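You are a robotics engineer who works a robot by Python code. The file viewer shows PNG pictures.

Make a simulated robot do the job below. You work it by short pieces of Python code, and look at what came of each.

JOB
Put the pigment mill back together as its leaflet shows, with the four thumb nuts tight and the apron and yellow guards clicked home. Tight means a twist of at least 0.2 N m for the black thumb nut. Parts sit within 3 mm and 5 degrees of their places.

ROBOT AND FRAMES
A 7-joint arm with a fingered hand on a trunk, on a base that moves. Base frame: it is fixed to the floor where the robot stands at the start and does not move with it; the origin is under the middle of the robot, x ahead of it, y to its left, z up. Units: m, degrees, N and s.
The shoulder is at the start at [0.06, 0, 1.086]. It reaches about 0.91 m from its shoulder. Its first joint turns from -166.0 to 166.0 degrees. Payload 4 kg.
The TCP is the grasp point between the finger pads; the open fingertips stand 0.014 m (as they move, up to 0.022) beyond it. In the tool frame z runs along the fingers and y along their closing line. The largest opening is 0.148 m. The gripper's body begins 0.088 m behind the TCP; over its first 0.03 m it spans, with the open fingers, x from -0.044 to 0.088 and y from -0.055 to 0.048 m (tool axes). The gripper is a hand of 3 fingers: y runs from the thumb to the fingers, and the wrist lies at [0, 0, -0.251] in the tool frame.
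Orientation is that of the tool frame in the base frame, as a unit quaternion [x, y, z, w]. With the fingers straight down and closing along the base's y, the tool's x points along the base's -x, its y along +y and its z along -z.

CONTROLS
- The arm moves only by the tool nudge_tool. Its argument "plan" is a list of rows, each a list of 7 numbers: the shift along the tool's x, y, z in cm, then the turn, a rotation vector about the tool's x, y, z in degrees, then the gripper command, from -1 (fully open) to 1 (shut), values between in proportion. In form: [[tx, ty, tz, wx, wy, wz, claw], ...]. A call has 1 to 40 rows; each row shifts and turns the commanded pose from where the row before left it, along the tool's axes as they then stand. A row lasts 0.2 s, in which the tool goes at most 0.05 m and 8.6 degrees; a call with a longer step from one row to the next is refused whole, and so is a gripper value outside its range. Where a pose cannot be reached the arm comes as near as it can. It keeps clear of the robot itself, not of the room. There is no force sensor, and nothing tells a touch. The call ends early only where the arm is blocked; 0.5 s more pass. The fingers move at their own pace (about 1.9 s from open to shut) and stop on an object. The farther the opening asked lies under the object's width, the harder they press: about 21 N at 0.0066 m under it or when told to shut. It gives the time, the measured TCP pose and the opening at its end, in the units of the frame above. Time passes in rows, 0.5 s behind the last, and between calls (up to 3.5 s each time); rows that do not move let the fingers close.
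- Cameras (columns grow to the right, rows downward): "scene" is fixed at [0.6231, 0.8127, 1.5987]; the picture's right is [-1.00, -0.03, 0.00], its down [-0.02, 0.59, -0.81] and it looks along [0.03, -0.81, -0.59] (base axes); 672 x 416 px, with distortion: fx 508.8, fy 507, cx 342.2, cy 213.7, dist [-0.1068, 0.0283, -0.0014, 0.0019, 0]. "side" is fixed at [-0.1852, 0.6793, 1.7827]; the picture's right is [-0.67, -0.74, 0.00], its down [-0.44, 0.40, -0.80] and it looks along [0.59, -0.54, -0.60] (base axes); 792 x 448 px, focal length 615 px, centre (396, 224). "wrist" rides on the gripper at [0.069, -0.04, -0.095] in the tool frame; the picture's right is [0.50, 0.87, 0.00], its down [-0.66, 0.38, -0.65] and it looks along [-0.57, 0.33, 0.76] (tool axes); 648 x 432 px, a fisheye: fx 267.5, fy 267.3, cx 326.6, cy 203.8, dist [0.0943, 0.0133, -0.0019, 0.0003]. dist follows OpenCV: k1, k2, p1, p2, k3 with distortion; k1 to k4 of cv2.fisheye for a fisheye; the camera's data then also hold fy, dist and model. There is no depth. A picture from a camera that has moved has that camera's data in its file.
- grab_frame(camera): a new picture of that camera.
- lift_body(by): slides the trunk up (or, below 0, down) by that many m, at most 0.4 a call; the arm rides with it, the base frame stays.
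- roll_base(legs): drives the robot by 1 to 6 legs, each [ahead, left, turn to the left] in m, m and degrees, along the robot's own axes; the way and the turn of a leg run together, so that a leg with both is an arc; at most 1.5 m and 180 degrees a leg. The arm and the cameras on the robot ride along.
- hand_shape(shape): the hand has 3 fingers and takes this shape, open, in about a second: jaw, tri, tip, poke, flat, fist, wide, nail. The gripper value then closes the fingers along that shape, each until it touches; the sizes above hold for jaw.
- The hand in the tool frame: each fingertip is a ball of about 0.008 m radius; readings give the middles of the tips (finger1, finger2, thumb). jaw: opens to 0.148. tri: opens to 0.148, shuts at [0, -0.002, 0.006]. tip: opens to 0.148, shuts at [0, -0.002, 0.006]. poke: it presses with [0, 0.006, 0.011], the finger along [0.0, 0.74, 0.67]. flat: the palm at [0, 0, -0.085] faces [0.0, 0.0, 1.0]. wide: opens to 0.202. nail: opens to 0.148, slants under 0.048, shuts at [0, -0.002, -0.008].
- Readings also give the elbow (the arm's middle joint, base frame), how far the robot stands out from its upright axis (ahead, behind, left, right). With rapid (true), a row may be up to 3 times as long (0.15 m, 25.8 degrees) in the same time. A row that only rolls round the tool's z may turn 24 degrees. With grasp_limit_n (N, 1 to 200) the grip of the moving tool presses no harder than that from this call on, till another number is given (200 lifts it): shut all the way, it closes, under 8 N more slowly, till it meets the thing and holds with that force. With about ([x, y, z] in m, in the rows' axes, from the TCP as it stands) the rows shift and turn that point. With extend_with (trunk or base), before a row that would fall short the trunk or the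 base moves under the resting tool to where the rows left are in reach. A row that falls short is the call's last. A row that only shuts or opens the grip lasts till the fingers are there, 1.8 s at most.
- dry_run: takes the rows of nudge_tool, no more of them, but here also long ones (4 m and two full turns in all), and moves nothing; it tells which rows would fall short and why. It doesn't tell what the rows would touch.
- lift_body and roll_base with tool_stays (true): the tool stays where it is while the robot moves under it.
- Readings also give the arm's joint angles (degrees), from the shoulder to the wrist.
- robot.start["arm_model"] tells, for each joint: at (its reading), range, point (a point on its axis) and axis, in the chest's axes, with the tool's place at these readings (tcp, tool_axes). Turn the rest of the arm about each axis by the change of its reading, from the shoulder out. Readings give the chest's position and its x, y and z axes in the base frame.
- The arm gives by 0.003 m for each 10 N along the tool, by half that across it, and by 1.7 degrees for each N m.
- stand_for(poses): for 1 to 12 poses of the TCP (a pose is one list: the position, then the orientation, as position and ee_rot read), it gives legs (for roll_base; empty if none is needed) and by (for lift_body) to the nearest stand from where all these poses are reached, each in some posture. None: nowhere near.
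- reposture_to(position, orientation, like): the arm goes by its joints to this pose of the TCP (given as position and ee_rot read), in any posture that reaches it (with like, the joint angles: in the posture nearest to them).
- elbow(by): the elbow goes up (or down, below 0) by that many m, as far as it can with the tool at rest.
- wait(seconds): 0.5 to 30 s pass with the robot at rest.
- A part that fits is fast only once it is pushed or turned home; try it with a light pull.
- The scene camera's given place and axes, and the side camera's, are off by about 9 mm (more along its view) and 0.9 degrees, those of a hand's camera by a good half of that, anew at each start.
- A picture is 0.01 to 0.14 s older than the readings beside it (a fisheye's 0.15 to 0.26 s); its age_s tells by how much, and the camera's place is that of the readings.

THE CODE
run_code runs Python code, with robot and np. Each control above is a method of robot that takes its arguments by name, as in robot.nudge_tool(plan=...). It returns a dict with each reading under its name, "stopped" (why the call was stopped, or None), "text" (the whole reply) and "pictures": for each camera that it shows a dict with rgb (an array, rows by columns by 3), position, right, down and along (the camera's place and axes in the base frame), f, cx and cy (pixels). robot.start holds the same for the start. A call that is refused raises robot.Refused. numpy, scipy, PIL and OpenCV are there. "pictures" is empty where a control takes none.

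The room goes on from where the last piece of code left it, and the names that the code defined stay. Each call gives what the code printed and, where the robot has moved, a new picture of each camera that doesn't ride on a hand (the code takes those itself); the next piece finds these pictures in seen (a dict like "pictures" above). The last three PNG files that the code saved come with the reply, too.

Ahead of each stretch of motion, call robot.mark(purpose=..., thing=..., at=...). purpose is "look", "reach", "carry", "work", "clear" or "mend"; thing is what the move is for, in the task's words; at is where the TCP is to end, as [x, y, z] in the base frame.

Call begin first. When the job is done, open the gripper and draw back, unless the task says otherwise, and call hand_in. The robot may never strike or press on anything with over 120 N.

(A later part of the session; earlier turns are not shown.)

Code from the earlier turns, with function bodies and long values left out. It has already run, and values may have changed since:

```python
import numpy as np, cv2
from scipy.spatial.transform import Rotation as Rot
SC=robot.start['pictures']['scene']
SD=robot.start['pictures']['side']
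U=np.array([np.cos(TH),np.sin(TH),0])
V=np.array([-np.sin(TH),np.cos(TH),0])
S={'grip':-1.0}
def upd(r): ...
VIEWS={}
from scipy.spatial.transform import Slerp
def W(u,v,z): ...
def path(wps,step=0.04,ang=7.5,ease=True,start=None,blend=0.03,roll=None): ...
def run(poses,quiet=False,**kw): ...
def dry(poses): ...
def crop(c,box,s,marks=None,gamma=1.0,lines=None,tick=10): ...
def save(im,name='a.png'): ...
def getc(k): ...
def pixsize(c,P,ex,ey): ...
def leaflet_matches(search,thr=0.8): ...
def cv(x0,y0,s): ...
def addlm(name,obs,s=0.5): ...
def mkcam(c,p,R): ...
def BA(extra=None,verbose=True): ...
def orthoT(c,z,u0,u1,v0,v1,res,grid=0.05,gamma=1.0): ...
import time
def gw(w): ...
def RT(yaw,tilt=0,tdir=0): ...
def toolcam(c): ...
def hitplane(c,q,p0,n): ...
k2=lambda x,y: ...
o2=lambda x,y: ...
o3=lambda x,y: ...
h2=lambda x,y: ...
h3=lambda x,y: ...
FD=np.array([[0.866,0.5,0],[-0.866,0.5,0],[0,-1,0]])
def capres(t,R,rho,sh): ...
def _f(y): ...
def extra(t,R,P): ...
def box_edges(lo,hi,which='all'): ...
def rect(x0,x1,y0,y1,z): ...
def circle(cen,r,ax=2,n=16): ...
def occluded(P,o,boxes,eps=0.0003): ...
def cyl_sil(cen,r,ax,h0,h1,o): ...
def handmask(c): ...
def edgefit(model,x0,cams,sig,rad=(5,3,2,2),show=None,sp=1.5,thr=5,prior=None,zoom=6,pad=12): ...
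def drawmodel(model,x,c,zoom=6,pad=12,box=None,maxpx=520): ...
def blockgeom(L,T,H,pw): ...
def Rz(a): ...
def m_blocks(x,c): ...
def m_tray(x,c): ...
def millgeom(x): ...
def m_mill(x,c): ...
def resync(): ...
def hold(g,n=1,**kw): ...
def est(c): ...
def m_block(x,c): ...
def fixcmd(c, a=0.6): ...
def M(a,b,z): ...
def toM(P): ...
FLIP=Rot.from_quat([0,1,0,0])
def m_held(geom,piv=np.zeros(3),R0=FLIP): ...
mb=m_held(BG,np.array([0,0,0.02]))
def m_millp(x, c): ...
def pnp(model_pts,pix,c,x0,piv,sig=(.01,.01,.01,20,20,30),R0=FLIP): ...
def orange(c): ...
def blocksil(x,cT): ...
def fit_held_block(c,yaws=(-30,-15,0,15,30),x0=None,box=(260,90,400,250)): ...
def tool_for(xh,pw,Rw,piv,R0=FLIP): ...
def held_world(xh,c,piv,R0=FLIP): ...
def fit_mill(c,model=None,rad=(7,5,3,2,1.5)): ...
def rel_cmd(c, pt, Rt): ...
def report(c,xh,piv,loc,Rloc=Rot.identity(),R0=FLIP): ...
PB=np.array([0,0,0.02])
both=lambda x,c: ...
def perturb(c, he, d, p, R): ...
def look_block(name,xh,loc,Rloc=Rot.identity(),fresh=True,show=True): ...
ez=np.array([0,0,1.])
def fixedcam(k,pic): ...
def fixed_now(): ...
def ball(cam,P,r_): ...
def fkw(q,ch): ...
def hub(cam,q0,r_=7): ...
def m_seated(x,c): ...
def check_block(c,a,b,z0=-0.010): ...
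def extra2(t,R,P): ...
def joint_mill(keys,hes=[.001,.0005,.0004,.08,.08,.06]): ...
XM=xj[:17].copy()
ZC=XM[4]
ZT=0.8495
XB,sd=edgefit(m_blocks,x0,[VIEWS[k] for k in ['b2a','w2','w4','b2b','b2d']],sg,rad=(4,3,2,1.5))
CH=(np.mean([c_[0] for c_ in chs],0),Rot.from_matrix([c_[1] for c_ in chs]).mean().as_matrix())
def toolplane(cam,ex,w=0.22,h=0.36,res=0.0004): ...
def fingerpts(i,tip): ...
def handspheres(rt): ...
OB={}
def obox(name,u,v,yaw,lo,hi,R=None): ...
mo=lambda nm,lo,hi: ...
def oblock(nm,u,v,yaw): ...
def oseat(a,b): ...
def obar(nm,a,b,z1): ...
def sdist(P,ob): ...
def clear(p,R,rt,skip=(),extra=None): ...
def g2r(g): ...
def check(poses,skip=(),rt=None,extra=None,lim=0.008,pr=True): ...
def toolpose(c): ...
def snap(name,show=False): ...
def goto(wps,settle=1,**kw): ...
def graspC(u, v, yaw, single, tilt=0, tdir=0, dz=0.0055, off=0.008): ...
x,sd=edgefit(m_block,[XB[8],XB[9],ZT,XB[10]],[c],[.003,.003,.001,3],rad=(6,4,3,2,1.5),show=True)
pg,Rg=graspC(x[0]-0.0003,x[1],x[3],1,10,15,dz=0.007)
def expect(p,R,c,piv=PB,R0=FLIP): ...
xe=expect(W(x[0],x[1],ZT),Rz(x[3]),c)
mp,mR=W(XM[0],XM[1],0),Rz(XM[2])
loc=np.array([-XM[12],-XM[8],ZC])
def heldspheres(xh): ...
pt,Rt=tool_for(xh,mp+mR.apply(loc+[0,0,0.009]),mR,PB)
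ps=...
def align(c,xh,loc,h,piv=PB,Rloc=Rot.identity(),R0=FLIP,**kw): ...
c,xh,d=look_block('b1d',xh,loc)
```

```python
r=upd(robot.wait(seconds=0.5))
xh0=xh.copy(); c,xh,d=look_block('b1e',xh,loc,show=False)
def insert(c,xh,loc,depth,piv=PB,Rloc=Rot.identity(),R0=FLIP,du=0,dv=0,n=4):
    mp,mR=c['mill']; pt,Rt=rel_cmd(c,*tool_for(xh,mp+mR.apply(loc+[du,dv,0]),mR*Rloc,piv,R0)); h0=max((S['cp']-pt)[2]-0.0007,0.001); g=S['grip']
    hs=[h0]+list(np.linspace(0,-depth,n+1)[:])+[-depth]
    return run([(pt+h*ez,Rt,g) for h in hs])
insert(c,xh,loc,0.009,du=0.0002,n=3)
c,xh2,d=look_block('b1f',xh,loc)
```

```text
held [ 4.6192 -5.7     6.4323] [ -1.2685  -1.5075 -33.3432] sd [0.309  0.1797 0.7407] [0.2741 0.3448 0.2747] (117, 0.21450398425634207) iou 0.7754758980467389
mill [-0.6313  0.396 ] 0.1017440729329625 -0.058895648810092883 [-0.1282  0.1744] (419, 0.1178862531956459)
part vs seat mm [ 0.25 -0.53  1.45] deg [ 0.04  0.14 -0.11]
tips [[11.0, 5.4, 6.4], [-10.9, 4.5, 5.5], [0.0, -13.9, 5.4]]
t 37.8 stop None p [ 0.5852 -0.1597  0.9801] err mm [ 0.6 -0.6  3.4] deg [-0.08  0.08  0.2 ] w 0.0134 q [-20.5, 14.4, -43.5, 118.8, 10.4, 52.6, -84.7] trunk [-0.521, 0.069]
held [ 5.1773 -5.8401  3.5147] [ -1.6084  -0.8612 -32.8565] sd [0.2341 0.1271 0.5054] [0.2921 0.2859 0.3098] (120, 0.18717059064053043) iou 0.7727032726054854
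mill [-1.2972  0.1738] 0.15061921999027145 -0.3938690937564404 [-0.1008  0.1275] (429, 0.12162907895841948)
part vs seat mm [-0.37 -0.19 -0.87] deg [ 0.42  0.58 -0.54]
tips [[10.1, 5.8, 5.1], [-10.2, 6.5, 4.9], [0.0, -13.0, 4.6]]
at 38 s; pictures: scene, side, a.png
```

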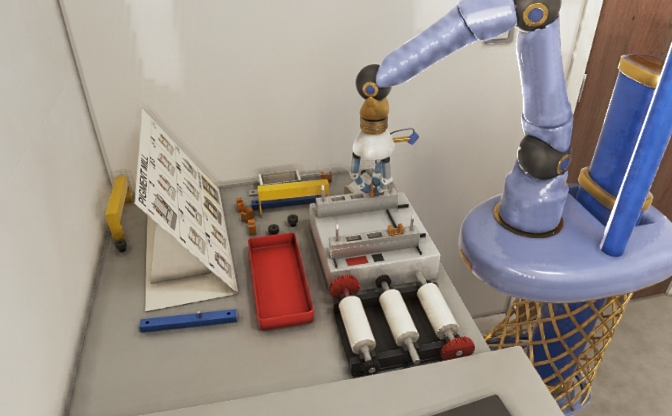

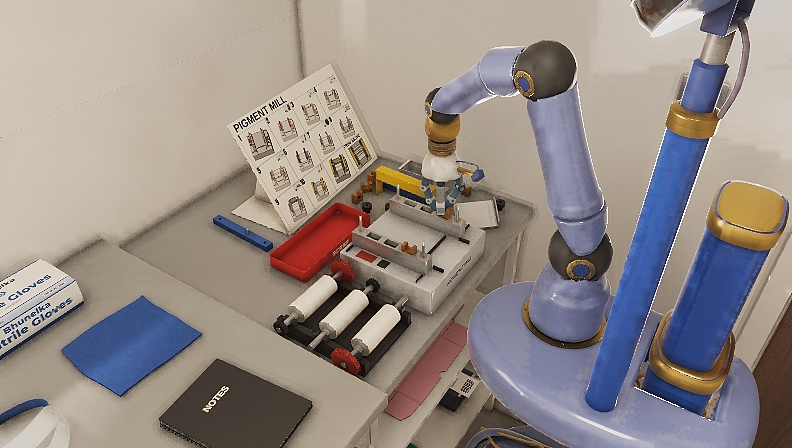

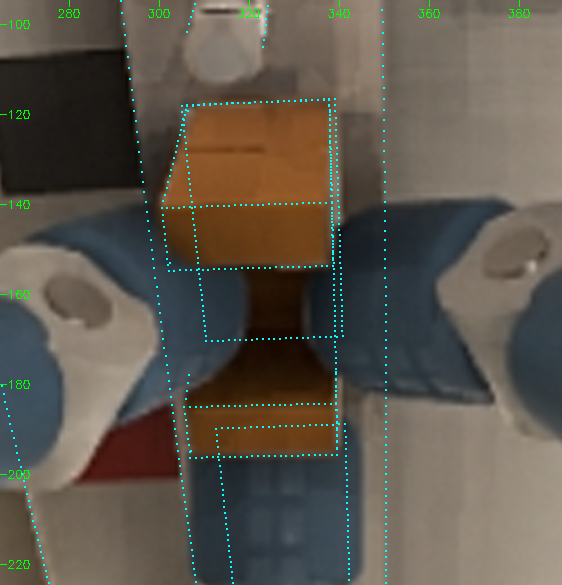

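```python
save([crop(VIEWS[k],(296,105,346,160),12,gamma=0.75) for k in ['b1e','b1f']],'a.png')
for gam in (1.0,1.6,2.2):
    for k,xs in [('b1e',xh),('b1f',xh2),('b1b',np.array([0.0067,-0.0047,0.002,-0.75,9,-30.8])),('b2f',np.array([0.0082,-0.0009,-0.003,6.2,-3.1,-34.8]))]:
        c=VIEWS[k]; c['fl']=cv2.GaussianBlur((255*(c['rgb']/255.)**gam*(1.6**(gam-1))).astype(np.float32),(0,0),0.5)
        x,sd=edgefit(mb,xs,[c],[.004,.004,.004,6,6,6],rad=(3,2,1.5,1.5),thr=5/gam**2); c.pop('fl')
        print(gam,k,x[:3]*1000,x[3:],edgefit.q,'bottom z',held_world(x,c,PB)[0][2]-(c['mill'][0][2]+ZC if 'mill' in c else ZT))
```

```text
1.0 b1e [ 4.6116 -5.6972  6.4503] [ -1.268   -1.5024 -33.3364] (117, 0.21357928426109096) bottom z 0.0017288738664303915
1.0 b1f [ 5.2388 -5.8667  3.3816] [ -1.5993  -0.9012 -32.8831] (120, 0.1927301954534732) bottom z -0.0005061601740019572
1.0 b1b [ 6.7811 -4.7225  1.6834] [ -0.7498   9.037  -30.8546] (126, 0.14811166242293522) bottom z 0.002859391425621416
1.0 b2f [ 7.8719 -1.2189 -2.2317] [  6.4323  -2.0221 -34.8929] (122, 0.22871266601192608) bottom z 0.0002135297572568584
1.6 b1e [ 4.4777 -5.5894  6.7968] [ -1.3472  -1.6561 -33.4057] (117, 0.21303805024018915) bottom z 0.0013759046869954439
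1.6 b1f [ 5.225  -5.8708  3.4241] [ -1.6481  -0.8624 -32.7584] (120, 0.18997914673402377) bottom z -0.0005485567345782094
1.6 b1b [ 6.6353 -4.6281  2.1791] [ -0.6852   9.3287 -30.8084] (125, 0.1262796710321428) bottom z 0.0023983251483397083
1.6 b2f [ 7.8357 -1.1481 -2.1266] [  6.5378  -2.0522 -34.8026] (121, 0.25584156006843217) bottom z 0.00011242135484601512
2.2 b1e [ 5.0283 -5.8021  5.509 ] [ -3.2964  -1.4003 -33.5776] (118, 0.2282826150036819) bottom z 0.0026923666171609906
2.2 b1f [ 5.1053 -5.8221  3.6988] [ -1.7325  -0.8593 -32.5833] (119, 0.18119300828570983) bottom z -0.0008269345061920896
2.2 b1b [ 6.5525 -4.541   2.5159] [ -0.6858   9.5128 -30.8996] (123, 0.13094151108657293) bottom z 0.002084326796405911
2.2 b2f [ 7.8001 -1.108  -2.0584] [  6.5876  -2.0772 -34.7705] (121, 0.24621727088730128) bottom z 4.500077544111747e-05
at 38 s; pictures: a.png
```

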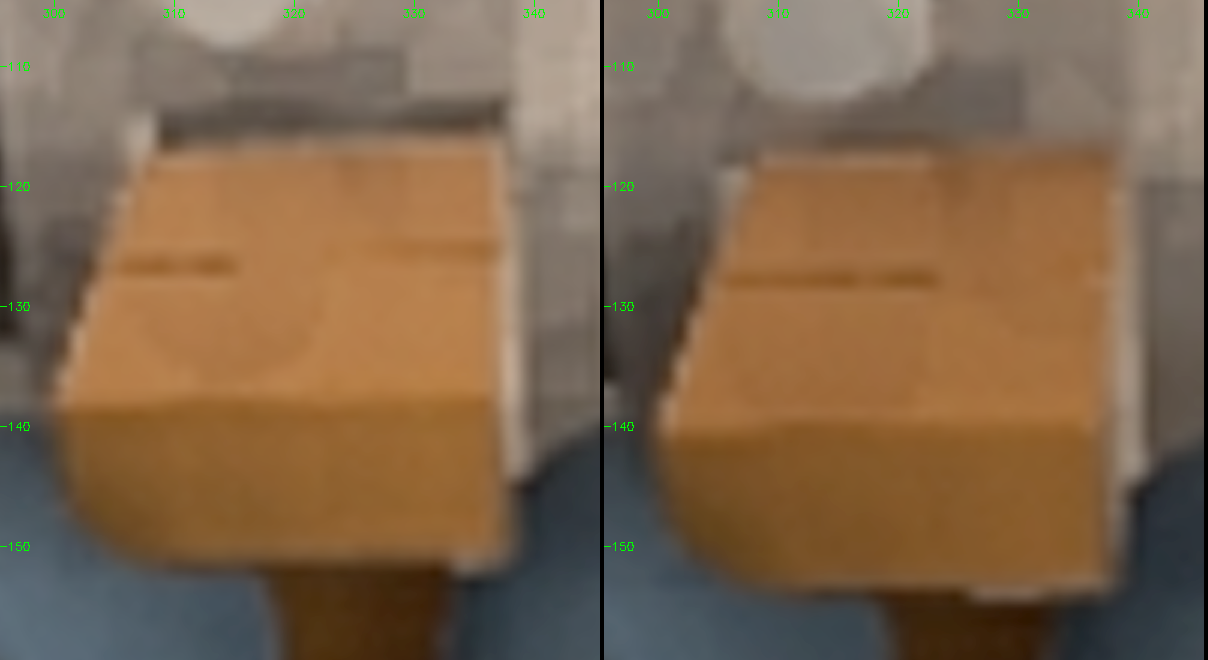

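```python
p0,R0_=S['cp'].copy(),S['cR']; ea,eb=mR.apply([1,0,0]),mR.apply([0,1,0]); s_=0.0008*ea+0.0002*eb
run([(p0+0.0038*ez,R0_,1),(p0+0.004*ez+s_,R0_,1),(p0+0.002*ez+s_,R0_,1),(p0-0.001*ez+s_,R0_,1),(p0-0.003*ez+s_,R0_,1),(p0-0.003*ez+s_,R0_,1)])
c=snap('b1g'); save(crop(c,(275,95,375,215),5,gamma=0.75),'a.png')
```

```text
t 39.3 stop None p [ 0.5855 -0.1606  0.9781] err mm [ 0.2 -1.9  4.4] deg [0.05 0.18 0.08] w 0.0139 q [-20.0, 15.0, -43.2, 118.8, 10.9, 52.2, -85.2] trunk [-0.521, 0.069]
at 39 s; pictures: scene, side, a.png
```

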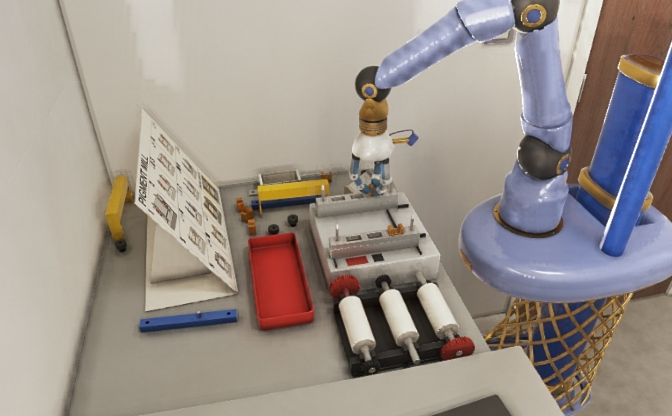

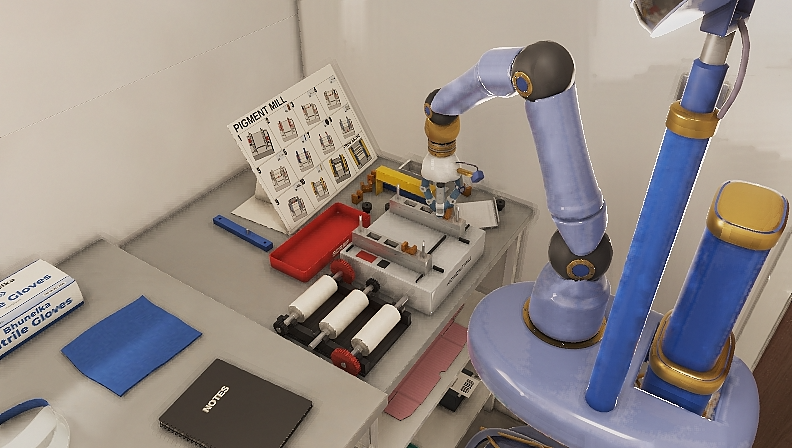

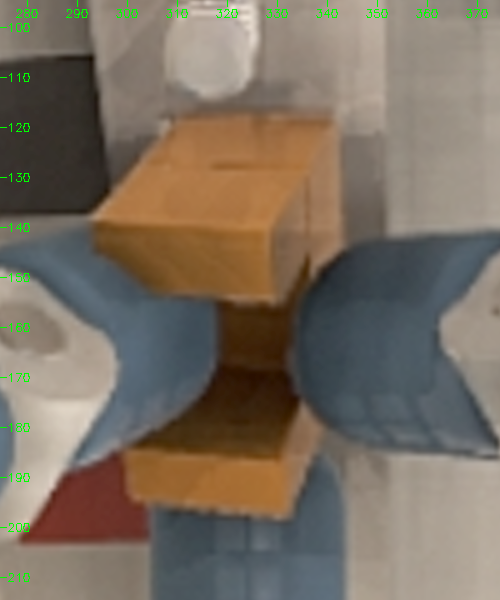

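```python
robot.mark(purpose='mend',thing='bearing block',at=list(S['cp']+[0,0,0.009]))
goto([(S['cp']+0.0105*ez,S['cR'],1)],step=0.006)
xs=xh2.copy(); xs[3]-=6
c,xh,d=look_block('b1h',xs,loc,show=False)
save([drawmodel(both,xh,c,7,box=(285,100,355,205),maxpx=800),crop(c,(285,100,355,205),7,gamma=0.75)],'a.png')
```

```text
t 40.2 stop None p [ 0.586  -0.1588  0.9849] err mm [ 0.7 -0.1  0.7] deg [0.05 0.18 0.08] w 0.0126 q [-20.5, 14.0, -43.3, 118.4, 10.0, 53.3, -84.1] trunk [-0.521, 0.069]
held [ 6.3522 -7.0849  1.9304] [ -8.3106  -0.3605 -34.4671] sd [0.2519 0.148  0.5715] [0.3513 0.2901 0.3728] (123, 0.26216791253213156) iou 0.7604658111780109
mill [-0.4357  0.1536] 0.08442497355529721 2.0909825336971286 [-0.0512  0.1644] (416, 0.11402470797219143)
part vs seat mm [-1.62  2.75  2.12] deg [ 6.99 -0.8   0.95]
tips [[10.6, 6.6, 6.1], [-10.1, 6.3, 4.8], [0.2, -14.0, 4.5]]
at 40 s; pictures: scene, side, a.png
```

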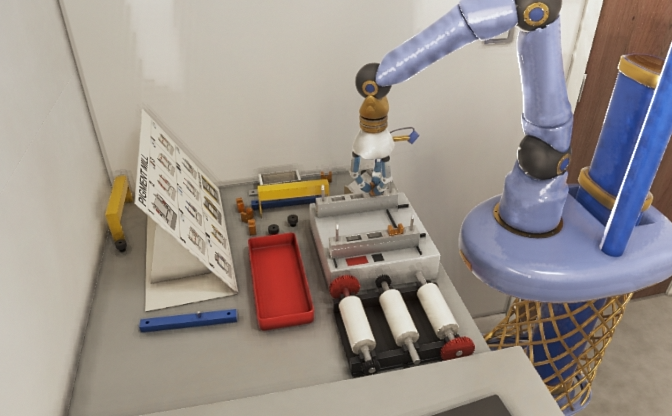

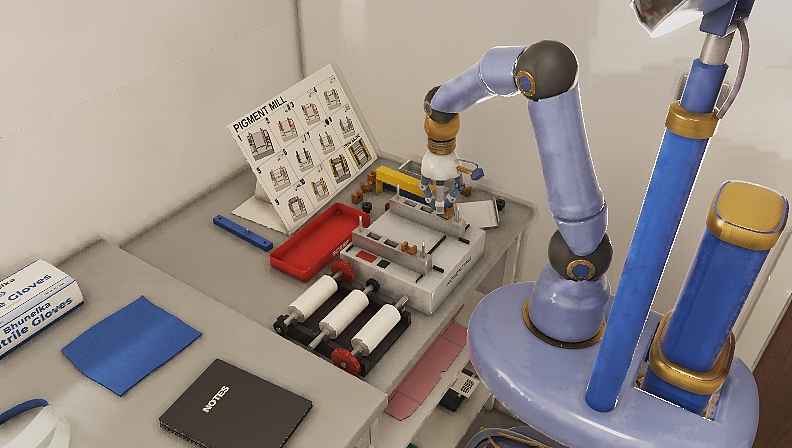

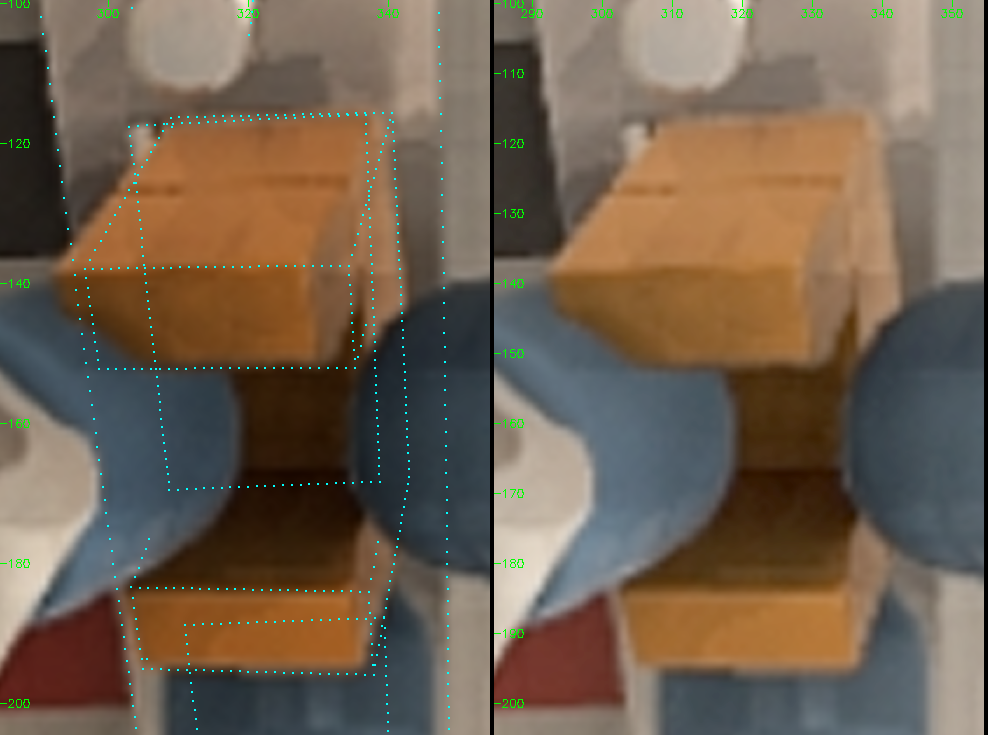

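```python
r=upd(robot.wait(seconds=0.5)); c=snap('b1i')
kk=lambda x,y:cv(285,100,7)(x-494,y); H=0.0263
mpts=[(-.015,-.008,0),(-.015,.008,0),(-.015,-.008,H),(-.015,.008,H),(-.0082,.008,H),(.0082,-.008,H),(.0082,.008,H),(.015,-.008,H),(.015,.008,H)]
pix=[kk(*q) for q in [(657,121),(878,113),(548,270),(803,266),(818,364),(622,591),(853,593),(637,667),(857,669)]]
xs,e=pnp(mpts,pix,c,xh,PB); print(xs,e)
def fit_held_block(c,x0,box=(250,90,400,250),n=10,seed=0):
    rng=np.random.default_rng(seed); best=[]; x0=np.array(x0,float)
    om=np.zeros((432,648),np.float32); om[box[1]:box[3],box[0]:box[2]]=orange(c)[box[1]:box[3],box[0]:box[2]]; cT=toolcam(c)
    om=cv2.erode(om,np.ones((3,3)))
    for i in range(n):
        xs=x0+(0 if i==0 else rng.normal(size=6)*[.001,.001,.001,4,4,3])
        x,sd=edgefit(mb,xs,[c],[.003,.003,.003,8,8,8],rad=(7,5,4,3,2,1.5) if i else (3,2,1.5),sp=2.0,prior=x0)
        s=blocksil(x,cT); miss=(om*(1-s)).sum()
        x,sd=edgefit(mb,x,[c],[.003,.003,.003,8,8,8],rad=(1.25,1.25),prior=x0)
        best.append((edgefit.q[0]*(1-edgefit.q[1])-0.3*miss,miss,x,sd,edgefit.q))
    best.sort(key=lambda b:-b[0]); b=best[0]; print('held',b[2][:3]*1000,b[2][3:],b[4],'miss',b[1],'spread',np.round(np.std([k[2] for k in best[:3]],0)*[1e3,1e3,1e3,1,1,1],1))
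    return b[2]
t0=time.time(); c,xh,d=look_block('b1i',xs,loc,fresh=False,show=False); print(time.time()-t0)
ims=[drawmodel(both,xh,c,5,box=(285,100,355,205),maxpx=800)]
for k,x_ in [('b1f',xh2),('b1e',xh0)]:
    c_,x_,d=look_block(k,x_,loc,fresh=False,show=False); ims.append(drawmodel(both,x_,c_,5,box=(285,100,355,205),maxpx=800))
save(ims,'a.png')
```

```text
[  0.0056  -0.0076   0.0025 -11.7593   0.484  -37.9862] 0.7028321487378264
held [ 5.7258 -7.9918  2.1387] [-12.5253   1.1447 -37.4168] (130, 0.2012014569444759) miss 2.0 spread [0. 0. 0. 0. 0. 0.]
mill [-1.3236  0.1623] 0.05158569315546091 0.1860869006492243 [-0.0612  0.1755] (424, 0.10685490455230894)
part vs seat mm [-0.9   3.12  3.89] deg [11.43 -0.54  3.91]
tips [[10.6, 6.6, 6.1], [-10.1, 6.3, 4.8], [0.2, -14.0, 4.5]]
5.48408579826355
held [ 5.2293 -5.8664  3.3982] [ -1.5736  -0.9027 -32.8535] (120, 0.1925544115738671) miss 6.0 spread [0.2 0.3 0.7 1.7 0.1 0.8]
mill [-1.2972  0.1738] 0.15061921999027145 -0.3938690937564404 [-0.1008  0.1275] (429, 0.12162907895841948)
part vs seat mm [-0.41 -0.2  -0.75] deg [ 0.37  0.55 -0.55]
tips [[10.1, 5.8, 5.1], [-10.2, 6.5, 4.9], [0.0, -13.0, 4.6]]
held [ 6.6393 -6.7157  1.6999] [ -2.6545  -1.8614 -31.735 ] (120, 0.17293823522615914) miss 4.0 spread [0. 0. 0. 0. 0. 0.]
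mill [-0.6313  0.396 ] 0.1017440729329625 -0.058895648810092883 [-0.1282  0.1744] (419, 0.1178862531956459)
part vs seat mm [-1.57  0.2   6.26] deg [ 1.22 -0.6  -1.73]
tips [[11.0, 5.4, 6.4], [-10.9, 4.5, 5.5], [0.0, -13.9, 5.4]]
at 41 s; pictures: scene, side, a.png
```

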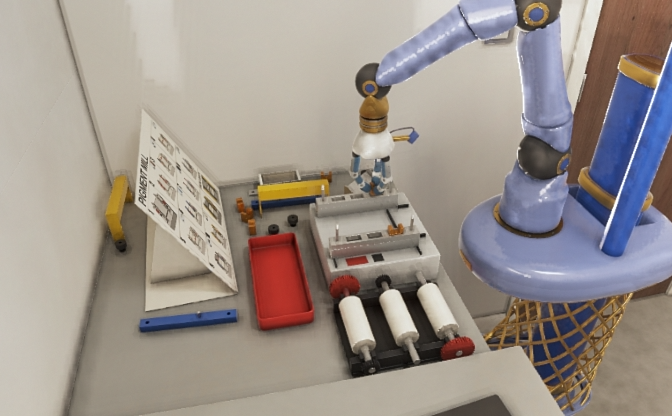

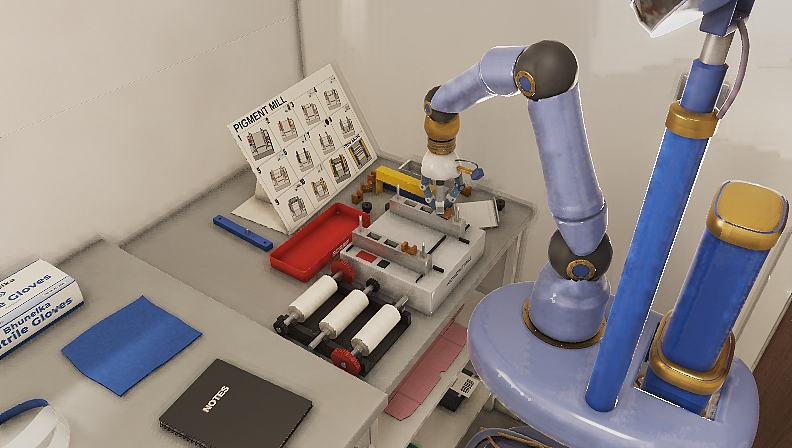

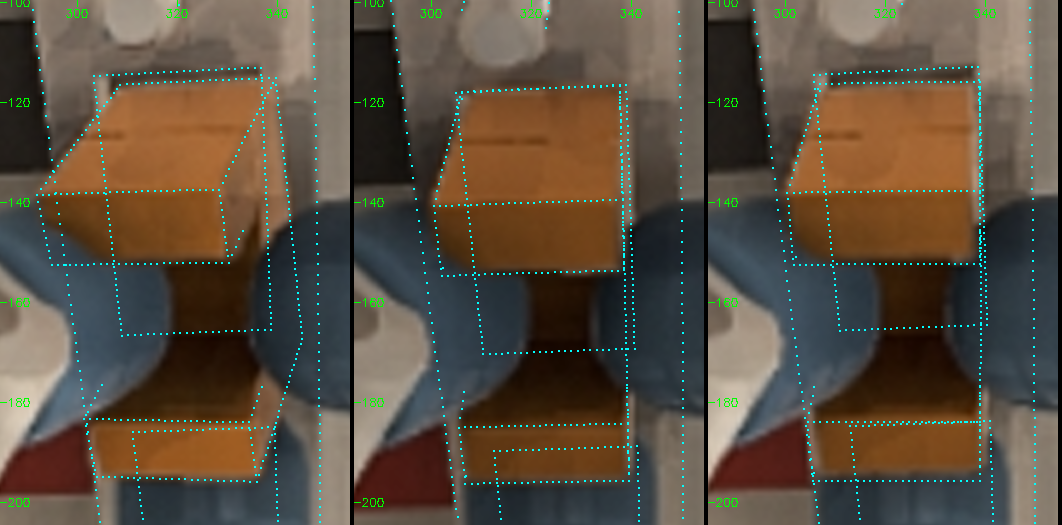

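```python
robot.mark(purpose='carry',thing='bearing block',at=list(S['cp']-[0,0,0.012]))
c=VIEWS['b1i']; align(c,xh,loc,0.002,settle=3)
c,xh,d=look_block('b1j',xh,loc)
```

```text
t 42.3 stop None p [ 0.587  -0.1583  0.9818] err mm [ 0.7 -0.4 -0.2] deg [ 0.11 -0.26  0.1 ] w 0.0124 q [-30.9, 14.1, -46.3, 120.7, -2.9, 49.1, -64.4] trunk [-0.521, 0.069]
held [ 5.7314 -7.9402  2.4785] [-12.4732   0.7485 -38.7373] (127, 0.16167692686065202) miss 330.0 spread [0. 0. 0. 0. 0. 0.]
mill [-0.794   0.5505] 0.02001225945896401 0.224990530269343 [-0.0523  0.1858] (516, 0.15297023044193325)
part vs seat mm [-0.19 -1.08  1.19] deg [-0.16 -0.66  1.44]
tips [[11.1, 6.3, 5.7], [-10.1, 6.3, 4.8], [0.2, -14.0, 4.5]]
at 42 s; pictures: scene, side, a.png
```

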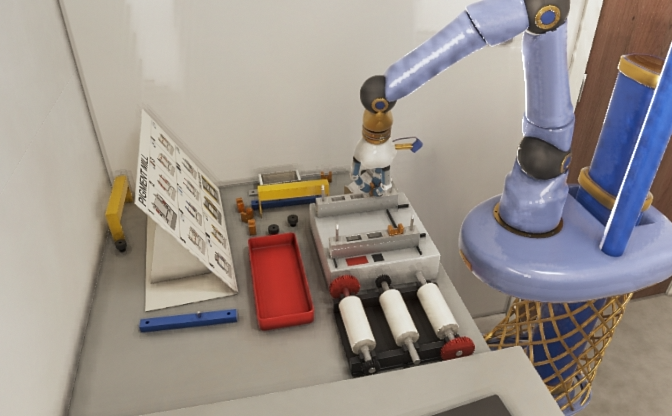

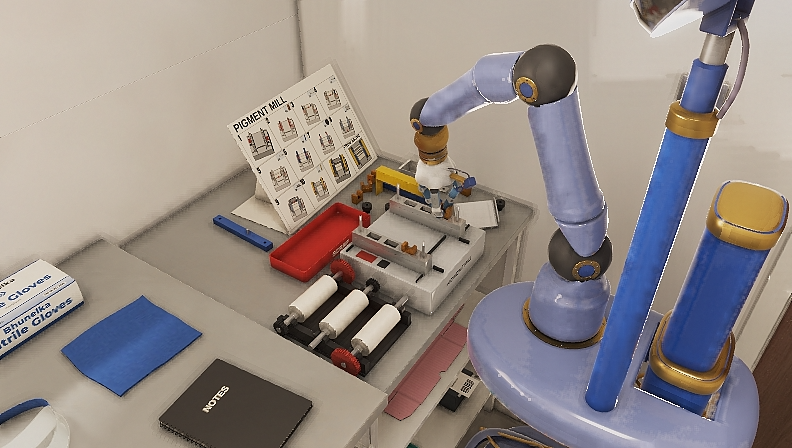

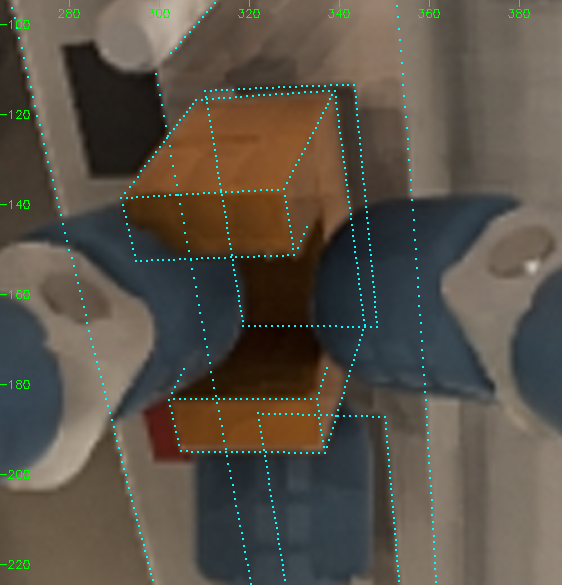

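```python
def insert(c,xh,loc,depth,piv=PB,Rloc=Rot.identity(),R0=FLIP,du=0,dv=0,n=3,settle=1):
    mp,mR=c['mill']; pt,Rt=rel_cmd(c,*tool_for(xh,mp+mR.apply(loc+[du,dv,0]),mR*Rloc,piv,R0)); h0=max((S['cp']-pt)[2],0.0012); g=S['grip']
    hs=[h0,min(h0,0.001)]+list(np.linspace(0,-depth,n+1)[:])+[-depth]*settle
    return run([(pt+h*ez,Rt,g) for h in hs])
insert(c,xh,loc,0.005,n=2,settle=2)
c=snap('b1k'); save(crop(c,(275,95,375,215),5,gamma=0.75),'a.png')
```

```text
t 43.8 stop None p [ 0.5867 -0.1559  0.9754] err mm [ 0.1  1.1 -0.3] deg [0.25 0.04 0.04] w 0.0119 q [-29.9, 16.0, -45.7, 120.0, -1.3, 49.7, -64.4] trunk [-0.521, 0.069]
at 44 s; pictures: scene, side, a.png
```

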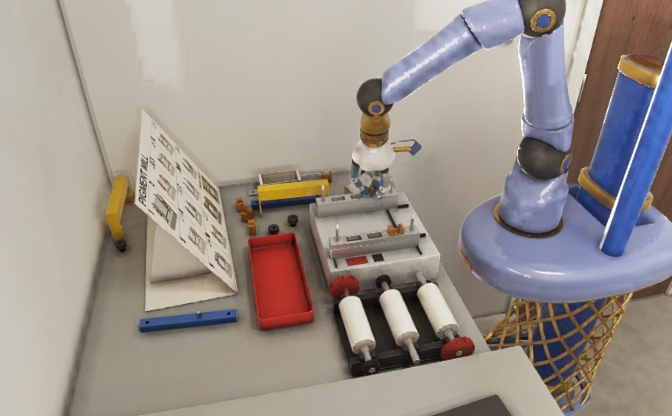

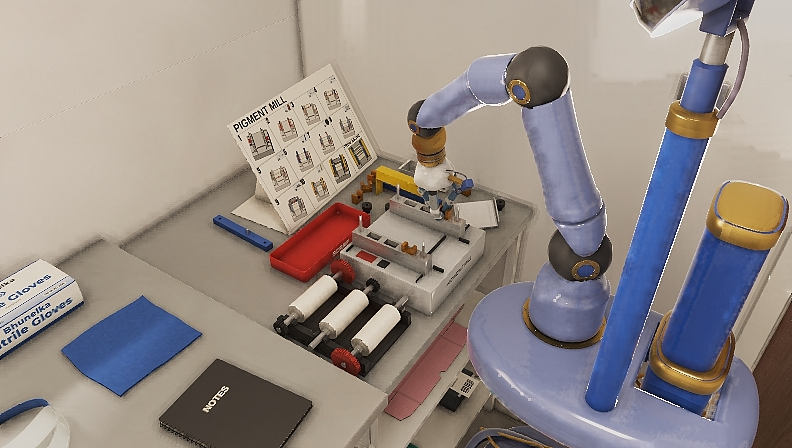

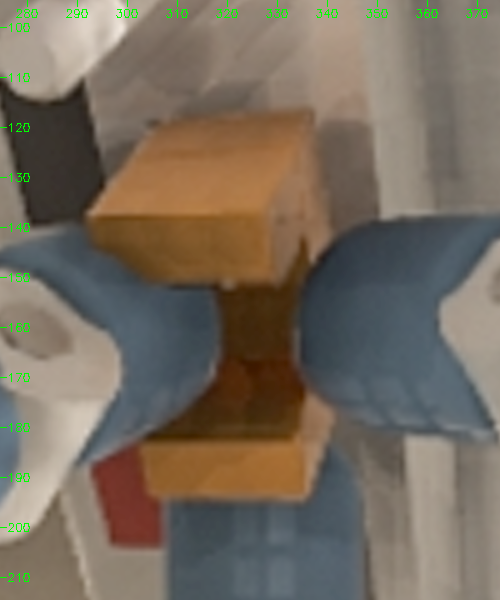

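```python
def release_block(w=0.036,up=0.03,Rn=None):
    p0,R0_=S['cp'].copy(),S['cR']; robot.mark(purpose='clear',thing='bearing block',at=list(p0+up*ez)); Rn=Rn or R0_
    Rm=Rot.concatenate([R0_,Rn]).mean() 
    ps=[(p0,R0_,gw(w))]+path([(p0+0.012*ez,R0_,gw(w+0.006)),(p0+up*ez,Rn,gw(0.046))],start=(p0,R0_,gw(w)),step=0.015,blend=0.01)
    run(ps+[ps[-1]]*2)
release_block(Rn=RT(-35),up=0.045); oseat(-0.045,-0.075)
c=snap('b1l'); hm=handmask(c); c['hm']=hm&~(cv2.dilate(orange(c),np.ones((5,5)))>0); fit_mill(c); c['hm']=hm
x=check_block(c,-XM[12],-XM[8],-0.014); fixcmd(c)
save([drawmodel(m_seated,x,c,4,15),orthoT(c,0.876,0.74,0.88,-0.54,-0.34,0.0004,0.02)],'a.png')
save([orthoT(VIEWS['b2d'],0.876,0.74,0.88,-0.54,-0.34,0.0004,0.02),orthoT(VIEWS['w1'],0.876,0.52,0.66,-0.62,-0.5,0.0004,0.02),orthoT(SD,0.876,0.52,0.66,-0.62,-0.5,0.0004,0.02),orthoT(SC,0.876,0.52,0.66,-0.62,-0.5,0.0004,0.02)],'b.png')
```

```text
t 47.0 stop None p [ 0.5874 -0.1569  1.0198] err mm [ 0.8  0.1 -0.9] deg [-0.13 -0.09  0.06] w 0.0458 q [-22.4, 8.8, -44.7, 116.4, 7.2, 57.5, -80.8] trunk [-0.521, 0.069]
mill [-0.2489  0.4601] 0.024961500935914316 0.6463225414781741 [-0.0698  0.1512] (420, 0.1359679407931192)
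seated [  0.0013   0.1093 -11.0885] [-0.7342 -0.377  -0.3062] (106, 0.14323937239403753)
at 47 s; pictures: scene, side, a.png, b.png
```

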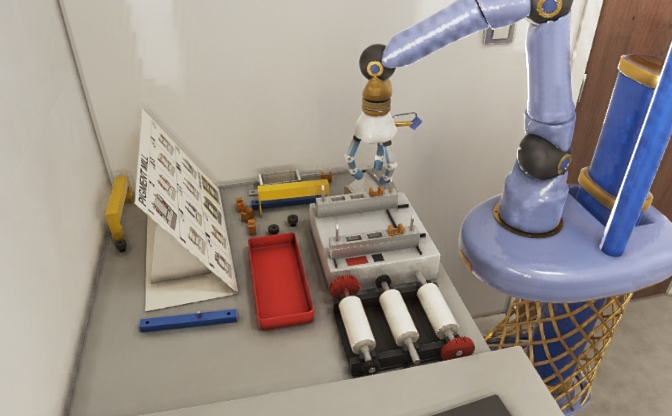

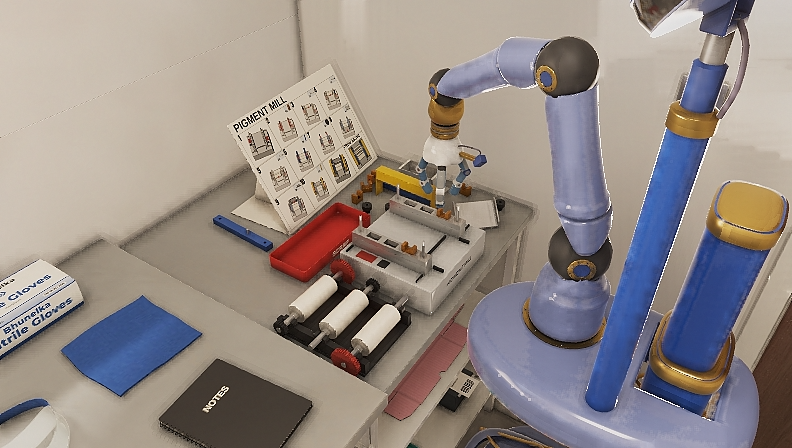

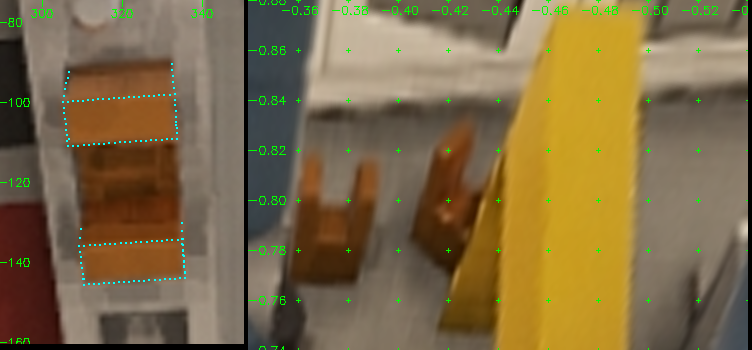

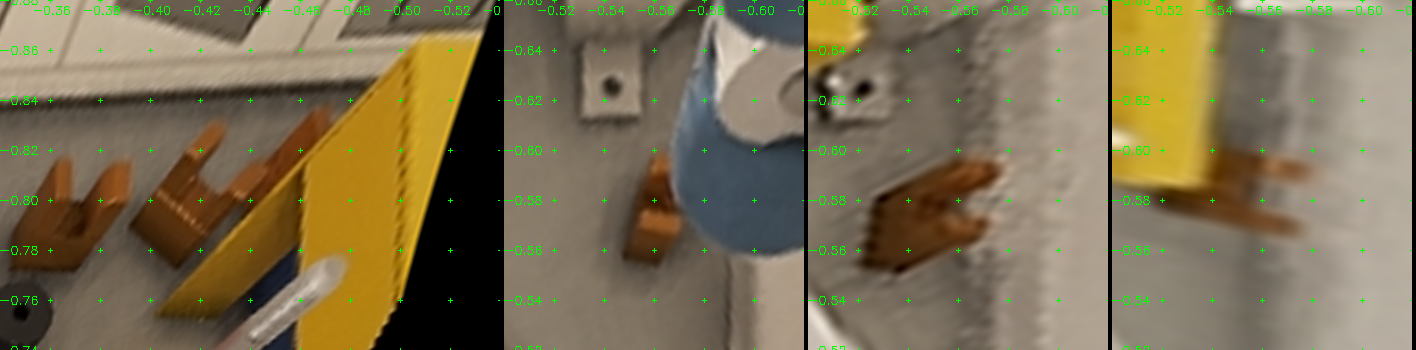

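```python
def fit_block_multi(x0,keys):
    return edgefit(m_block,x0,[getc(k) if isinstance(k,str) else k for k in keys],[.003,.003,0.0005,6],rad=(4,3,2,1.5))[0]
B4=fit_block_multi([0.818,-0.432,ZT,48],['b2d','b1l']); B6=fit_block_multi([0.581,-0.565,ZT,-8],['w1','SD']); B3=fit_block_multi([*XB[11:13],ZT,XB[13]],['b2d','b1l','w2']); B5=np.array([*XB[14:16],ZT,XB[16]])
print(B3,B4,B5,B6); oblock('B4',B4[0],B4[1],B4[3]); oblock('B6',B6[0],B6[1],B6[3])
obox('hopper',0.715,-0.555,0,(-0.055,-0.03,ZT),(0.055,0.03,ZT+0.045)); obox('hopear',0.715,-0.548,0,(-0.088,-0.012,ZT),(0.088,0.012,ZT+0.005))
SH=CH[0]+CH[1]@np.array([0.06,0,0])
def wristdist(p,R): return np.linalg.norm(p+R.apply([0,0,-0.251])-SH)
for nm,b in [('B3',B3),('B4',B4),('B5',B5),('B6',B6)]:
    out=[]
    for end in (0,180):
        for tilt in (0,8,12,16,20,24):
            for tdir in (-90,-60,-40,-20,0,20) if tilt else (0,):
                p,R=graspC(b[0],b[1],b[3]+end,1,tilt,tdir,dz=0.005)
                if wristdist(p,R)>0.652: continue
                cl=clear(p,R,0.026,skip=[nm,'table']+{'B4':['B3'],'B5':['B3','B4']}.get(nm,[])); k=min(cl,key=cl.get); out.append((round(min(cl[k],0.008)*1000-0.3*tilt,1),round(b[3]+end),tilt,tdir,k,round(cl[k]*1000,1),round(wristdist(p,R),3)))
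    out.sort(reverse=True); print(nm); [print('  ',o) for o in out[:5]]
```

```text
[ 0.8076 -0.3769  0.8496 87.7102] [ 0.8159 -0.431   0.8496 46.8881] [ 0.8282 -0.4808  0.8495 97.5408] [  0.5823  -0.5647   0.8498 -12.0652]
B3
   (np.float64(4.5), 88, 8, 20, 'trayR', np.float64(6.9), np.float64(0.628))
   (np.float64(4.3), 88, 12, 20, 'trayR', np.float64(7.9), np.float64(0.614))
   (3.2, 88, 16, 20, 'trayR', np.float64(9.0), np.float64(0.601))
   (np.float64(2.4), 88, 8, 0, 'trayR', np.float64(4.8), np.float64(0.623))
   (2.0, 88, 20, 20, 'trayR', np.float64(9.9), np.float64(0.587))
B4
   (np.float64(-2.3), 47, 12, -60, 'guard1', np.float64(1.3), np.float64(0.647))
   (np.float64(-2.5), 47, 8, -20, 'guard1', np.float64(-0.1), np.float64(0.651))
   (np.float64(-2.9), 47, 12, -40, 'guard1', np.float64(0.7), np.float64(0.637))
   (np.float64(-3.2), 47, 16, -60, 'guard1', np.float64(1.6), np.float64(0.634))
   (np.float64(-3.6), 47, 12, -20, 'guard1', np.float64(0.0), np.float64(0.634))
B5
   (np.float64(-4.5), 98, 20, -60, 'barR', np.float64(1.5), np.float64(0.642))
   (np.float64(-4.8), 98, 16, -40, 'barR', np.float64(0.0), np.float64(0.643))
   (np.float64(-5.9), 98, 24, -60, 'barR', np.float64(1.3), np.float64(0.629))
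   (np.float64(-6.0), 98, 16, -20, 'barR', np.float64(-1.2), np.float64(0.639))
   (np.float64(-6.6), 98, 20, -40, 'barR', np.float64(-0.6), np.float64(0.626))
B6
   (np.float64(0.8), -12, 24, -90, 'wallR', np.float64(8.0), np.float64(0.495))
   (np.float64(-2.4), -12, 20, -90, 'wallR', np.float64(3.6), np.float64(0.504))
   (np.float64(-4.0), -12, 24, -60, 'wallR', np.float64(3.2), np.float64(0.46))
   (np.float64(-5.5), -12, 16, -90, 'wallR', np.float64(-0.7), np.float64(0.515))
   (np.float64(-6.1), -12, 20, -60, 'wallR', np.float64(-0.1), np.float64(0.476))
at 47 s; pictures: none, as the robot has not moved
```

```python
ZT=0.8503
def approach_block(nm,b,end,single,tilt,tdir,via,dyaw=0,back=0.032,go=True):
    pg,Rg=graspC(b[0],b[1],b[3]+end+dyaw,single,tilt,tdir,dz=0.0045); pre=pg-Rg.apply([0,0,back]); sl=Slerp([0,1],Rot.concatenate([S['cR'],Rg]))
    ps=path([(p,sl(f),gw(0.044)) for p,f in via]+[(pre,Rg,gw(0.044))])
    check(ps[1:]+[(pg,Rg,gw(0.036))],skip=[nm,'table']); t=dry(ps+[(pg,Rg,0)])
    if not go or 'every row' not in t: return
    robot.mark(purpose='reach',thing='bearing block',at=list(pg)); run(ps+[ps[-1]]*2); c=snap(nm+'a')
    x,sd=edgefit(m_block,[b[0],b[1],ZT,b[3]],[c],[.003,.003,.0006,3],rad=(6,4,3,2,1.5)); print(x,edgefit.q); save(drawmodel(m_block,x,c,4,40),'a.png'); fixcmd(c); return x
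x=approach_block('B3',B3,0,0,9,15,[(W(0.62,-0.33,1.035),0.3),(W(0.76,-0.37,0.99),0.8)])
```

```text
clearance mm {'trayR': (7.2, 9)}
dry: every row is in reach
fingertips at the last pose, as now bent (base frame): [[0.87, -0.107, 0.873], [0.907, -0.146, 0.875], [0.855, -0.159, 0.867]]
t 49.6 stop None p [ 0.8711 -0.1415  0.9088] err mm [-1.2 -0.5 -0.2] deg [ 0.07 -0.01 -0.  ] w 0.0436 q [3.0, 61.0, -35.0, 54.4, 39.1, 66.6, -62.5] trunk [-0.521, 0.069]
[ 0.8048 -0.3774  0.8513 87.7669] (144, 0.18422837141055604)
at 50 s; pictures: scene, side, a.png
```

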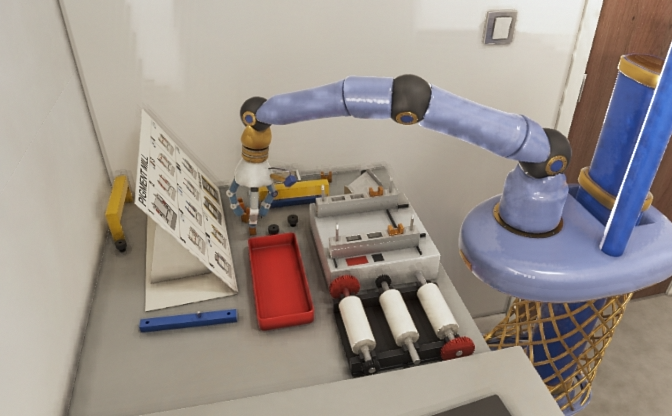

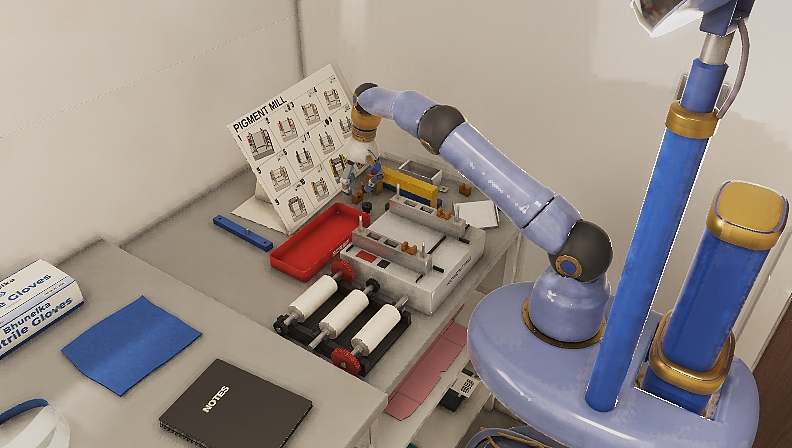

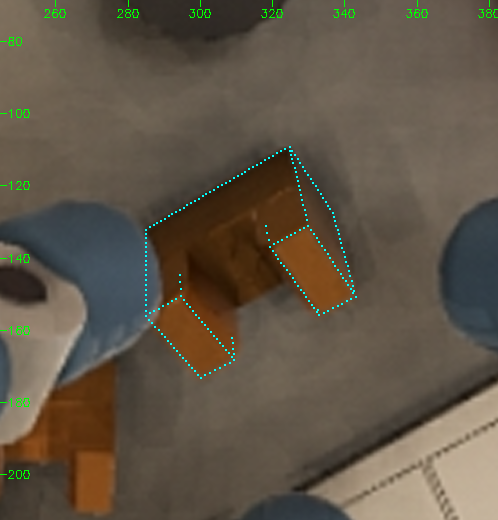

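```python
def grasp_block(nm,x,end,single,tilt,tdir,dyaw=0,force=6):
    pg,Rg=graspC(x[0],x[1],x[3]+end+dyaw,single,tilt,tdir,dz=0.0045)
    goto([(pg,Rg,gw(0.036))],step=0.016,settle=0,quiet=True); hold(1,1,grasp_limit_n=force)
    c=snap(nm+'b'); print(np.round(c['tips']*1000,1).tolist()); OB.pop(nm,None)
    xe=expect(W(x[0],x[1],ZT),Rz(x[3]+end),c); print('expected',xe[:3]*1000,xe[3:]); return c,xe
def heldspheres(xh):
    Rl_=Rot.from_rotvec(xh[3:6],degrees=True)*FLIP; P=np.array([[a,0,z] for a in(-0.008,0,0.008) for z in(0.007,0.019)])-PB
    return Rl_.apply(P)+xh[:3],np.full(6,0.01)
def nominal(single,xe=None,keep=0.6):
    a=FD[single]; ang=np.degrees(np.arctan2(-a[1],-a[0])); R=Rot.from_euler('z',ang,degrees=True)
    if xe is not None:
        roll=(Rot.from_rotvec(xe[3:],degrees=True)*R.inv()).as_rotvec()@a; R=Rot.from_rotvec(a*roll*keep)*R
    return np.r_[-a*0.009+[0,0,0.0045],R.as_rotvec(degrees=True)]
def carry_block(xn,loc,Rloc,via,h=0.008):
    mp,mR=W(XM[0],XM[1],0),Rz(XM[2]); pt,Rt=tool_for(xn,mp+mR.apply(loc+[0,0,h]),mR*Rloc,PB); sl=Slerp([0,1],Rot.concatenate([S['cR'],Rt]))
    ps=path([(p,sl(f),1) for p,f in via]+[(pt+0.04*ez,Rt,1),(pt,Rt,1)],step=0.04)
    m_=check(ps[2:],rt=0.014,extra=heldspheres(xn)); t=dry(ps)
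    if m_<0 or 'every row' not in t: return False
    robot.mark(purpose='carry',thing='bearing block',at=list(pt-(h+0.005)*ez)); return run(ps+[ps[-1]]*3)
R180=Rot.from_euler('z',180,degrees=True)
c,xe=grasp_block('B3',x,0,0,9,15)
xn=nominal(0,xe); print(xn); loc=np.array([XM[12],-XM[8],ZC]); Rloc=R180
if S['r']['width']>0.006 and carry_block(xn,loc,Rloc,[(S['cp']+0.075*ez-0.005*U,0.05),(W(0.70,-0.345,1.04),0.55)]):
    c,xh,d=look_block('B3c',xn,loc,Rloc)
```

```text
t 52.3 stop None p [ 0.8735 -0.1385  0.8768] err mm [-0.6  1.2 -0.6] deg [ 0.08 -0.   -0.06] w 0.0127 q [3.3, 63.5, -33.8, 54.8, 39.6, 63.5, -63.0] trunk [-0.521, 0.069]
[[11.9, 7.5, 5.6], [-12.5, 5.4, 5.2], [0.4, -13.1, 5.5]]
expected [-7.3826 -4.0351  6.3872] [   0.5399   12.323  -149.6146]
[  -0.0078   -0.0045    0.0045   -1.8273    6.8193 -149.8648]
clearance mm {'cheekR': (5.0, 13), 'studFR': (7.8, 11)}
dry: every row is in reach
fingertips at the last pose, as now bent (base frame): [[0.645, -0.145, 0.985], [0.662, -0.129, 0.987], [0.667, -0.151, 0.985]]
t 56.2 stop None p [ 0.6585 -0.1418  0.99  ] err mm [ 0.9  0.9 -1.2] deg [ 0.19 -0.18 -0.01] w 0.0115 q [-0.5, 22.1, -24.6, 102.8, 16.4, 59.8, -150.6] trunk [-0.521, 0.069]
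held [-6.725  -2.8116  5.806 ] [  -2.9965   11.6954 -150.1912] (87, 0.12448937993392098) miss 0.0 spread [0.  0.  0.  0.1 0.  0. ]
mill [-0.7061 -0.6905] -0.006915601677129346 -0.7789076382829717 [-0.128  -0.1152] (622, 0.20396608627288126)
part vs seat mm [-0.33  1.33  6.98] deg [-3.36 -0.26  0.59]
tips [[12.3, 6.7, 5.8], [-11.2, 6.8, 6.1], [-0.4, -11.5, 6.0]]
at 56 s; pictures: scene, side, a.png
```

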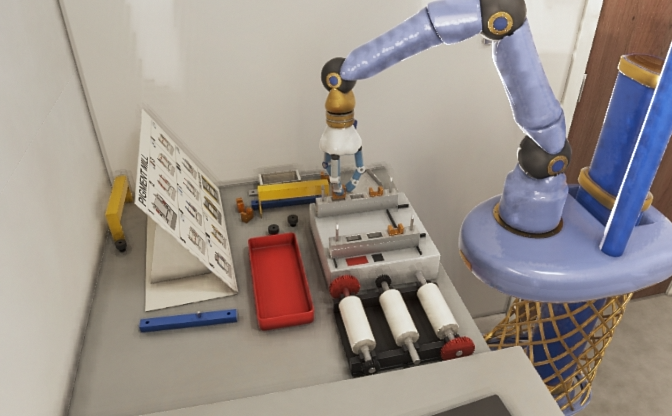

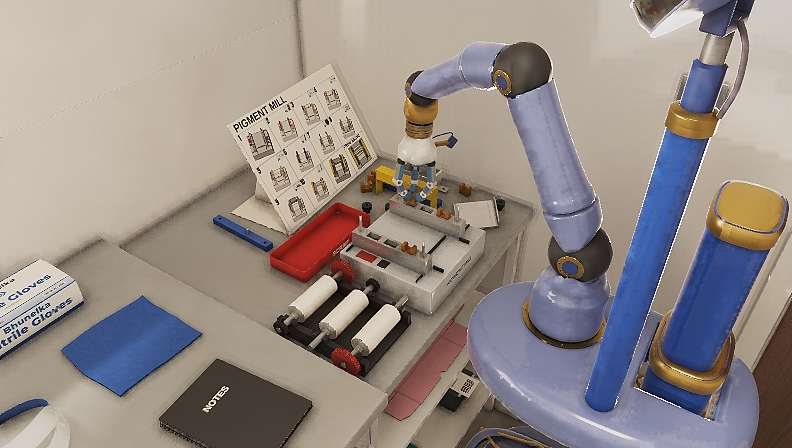

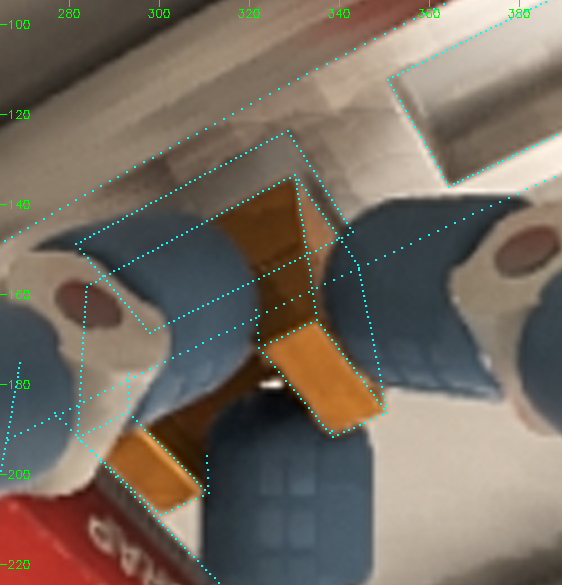

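```python
def finish_block(nm,c,xh,loc,Rloc,depth=0.007):
    align(c,xh,loc,0.002,Rloc=Rloc,settle=3,quiet=True)
    c,xh,d=look_block(nm+'d',xh,loc,Rloc); im=cv2.imread('a.png')[...,::-1]
    if np.abs(d[:2]).max()>0.0018: print('not inserted'); return c,xh,False
    insert(c,xh,loc,depth,Rloc=Rloc,n=2,settle=2)
    c2=snap(nm+'e'); print('dz',(c2['P']-c2['cp'])[2]*1000,'dz before',(c['P']-c['cp'])[2]*1000); save([im,crop(c2,(265,95,390,225),4.5,gamma=0.75,tick=20)],'a.png'); return c,xh,True
c,xh,ok=finish_block('B3',c,xh,loc,Rloc)
```

```text
held [-6.9765 -2.6834  6.2816] [  -2.626    12.2001 -149.4481] (83, 0.09458363004801859) miss 1.0 spread [0. 0. 0. 0. 0. 0.]
mill [-0.7756 -0.0763] 0.0731450543464075 -0.8258617355120595 [-0.1131 -0.1165] (585, 0.19722345090787685)
part vs seat mm [-0.4  -0.09  1.93] deg [-0.52  0.1  -0.49]
tips [[11.2, 7.0, 5.7], [-11.2, 7.9, 5.4], [-0.4, -11.5, 6.0]]
t 58.6 stop None p [ 0.659  -0.1444  0.977 ] err mm [-0.2  1.  -0.2] deg [-0.02  0.13 -0.28] w 0.0117 q [3.1, 24.6, -23.3, 102.0, 20.3, 60.8, -154.6] trunk [-0.521, 0.069]
dz 0.20520703040272092 dz before -0.044470729618883986
at 59 s; pictures: scene, side, a.png
```

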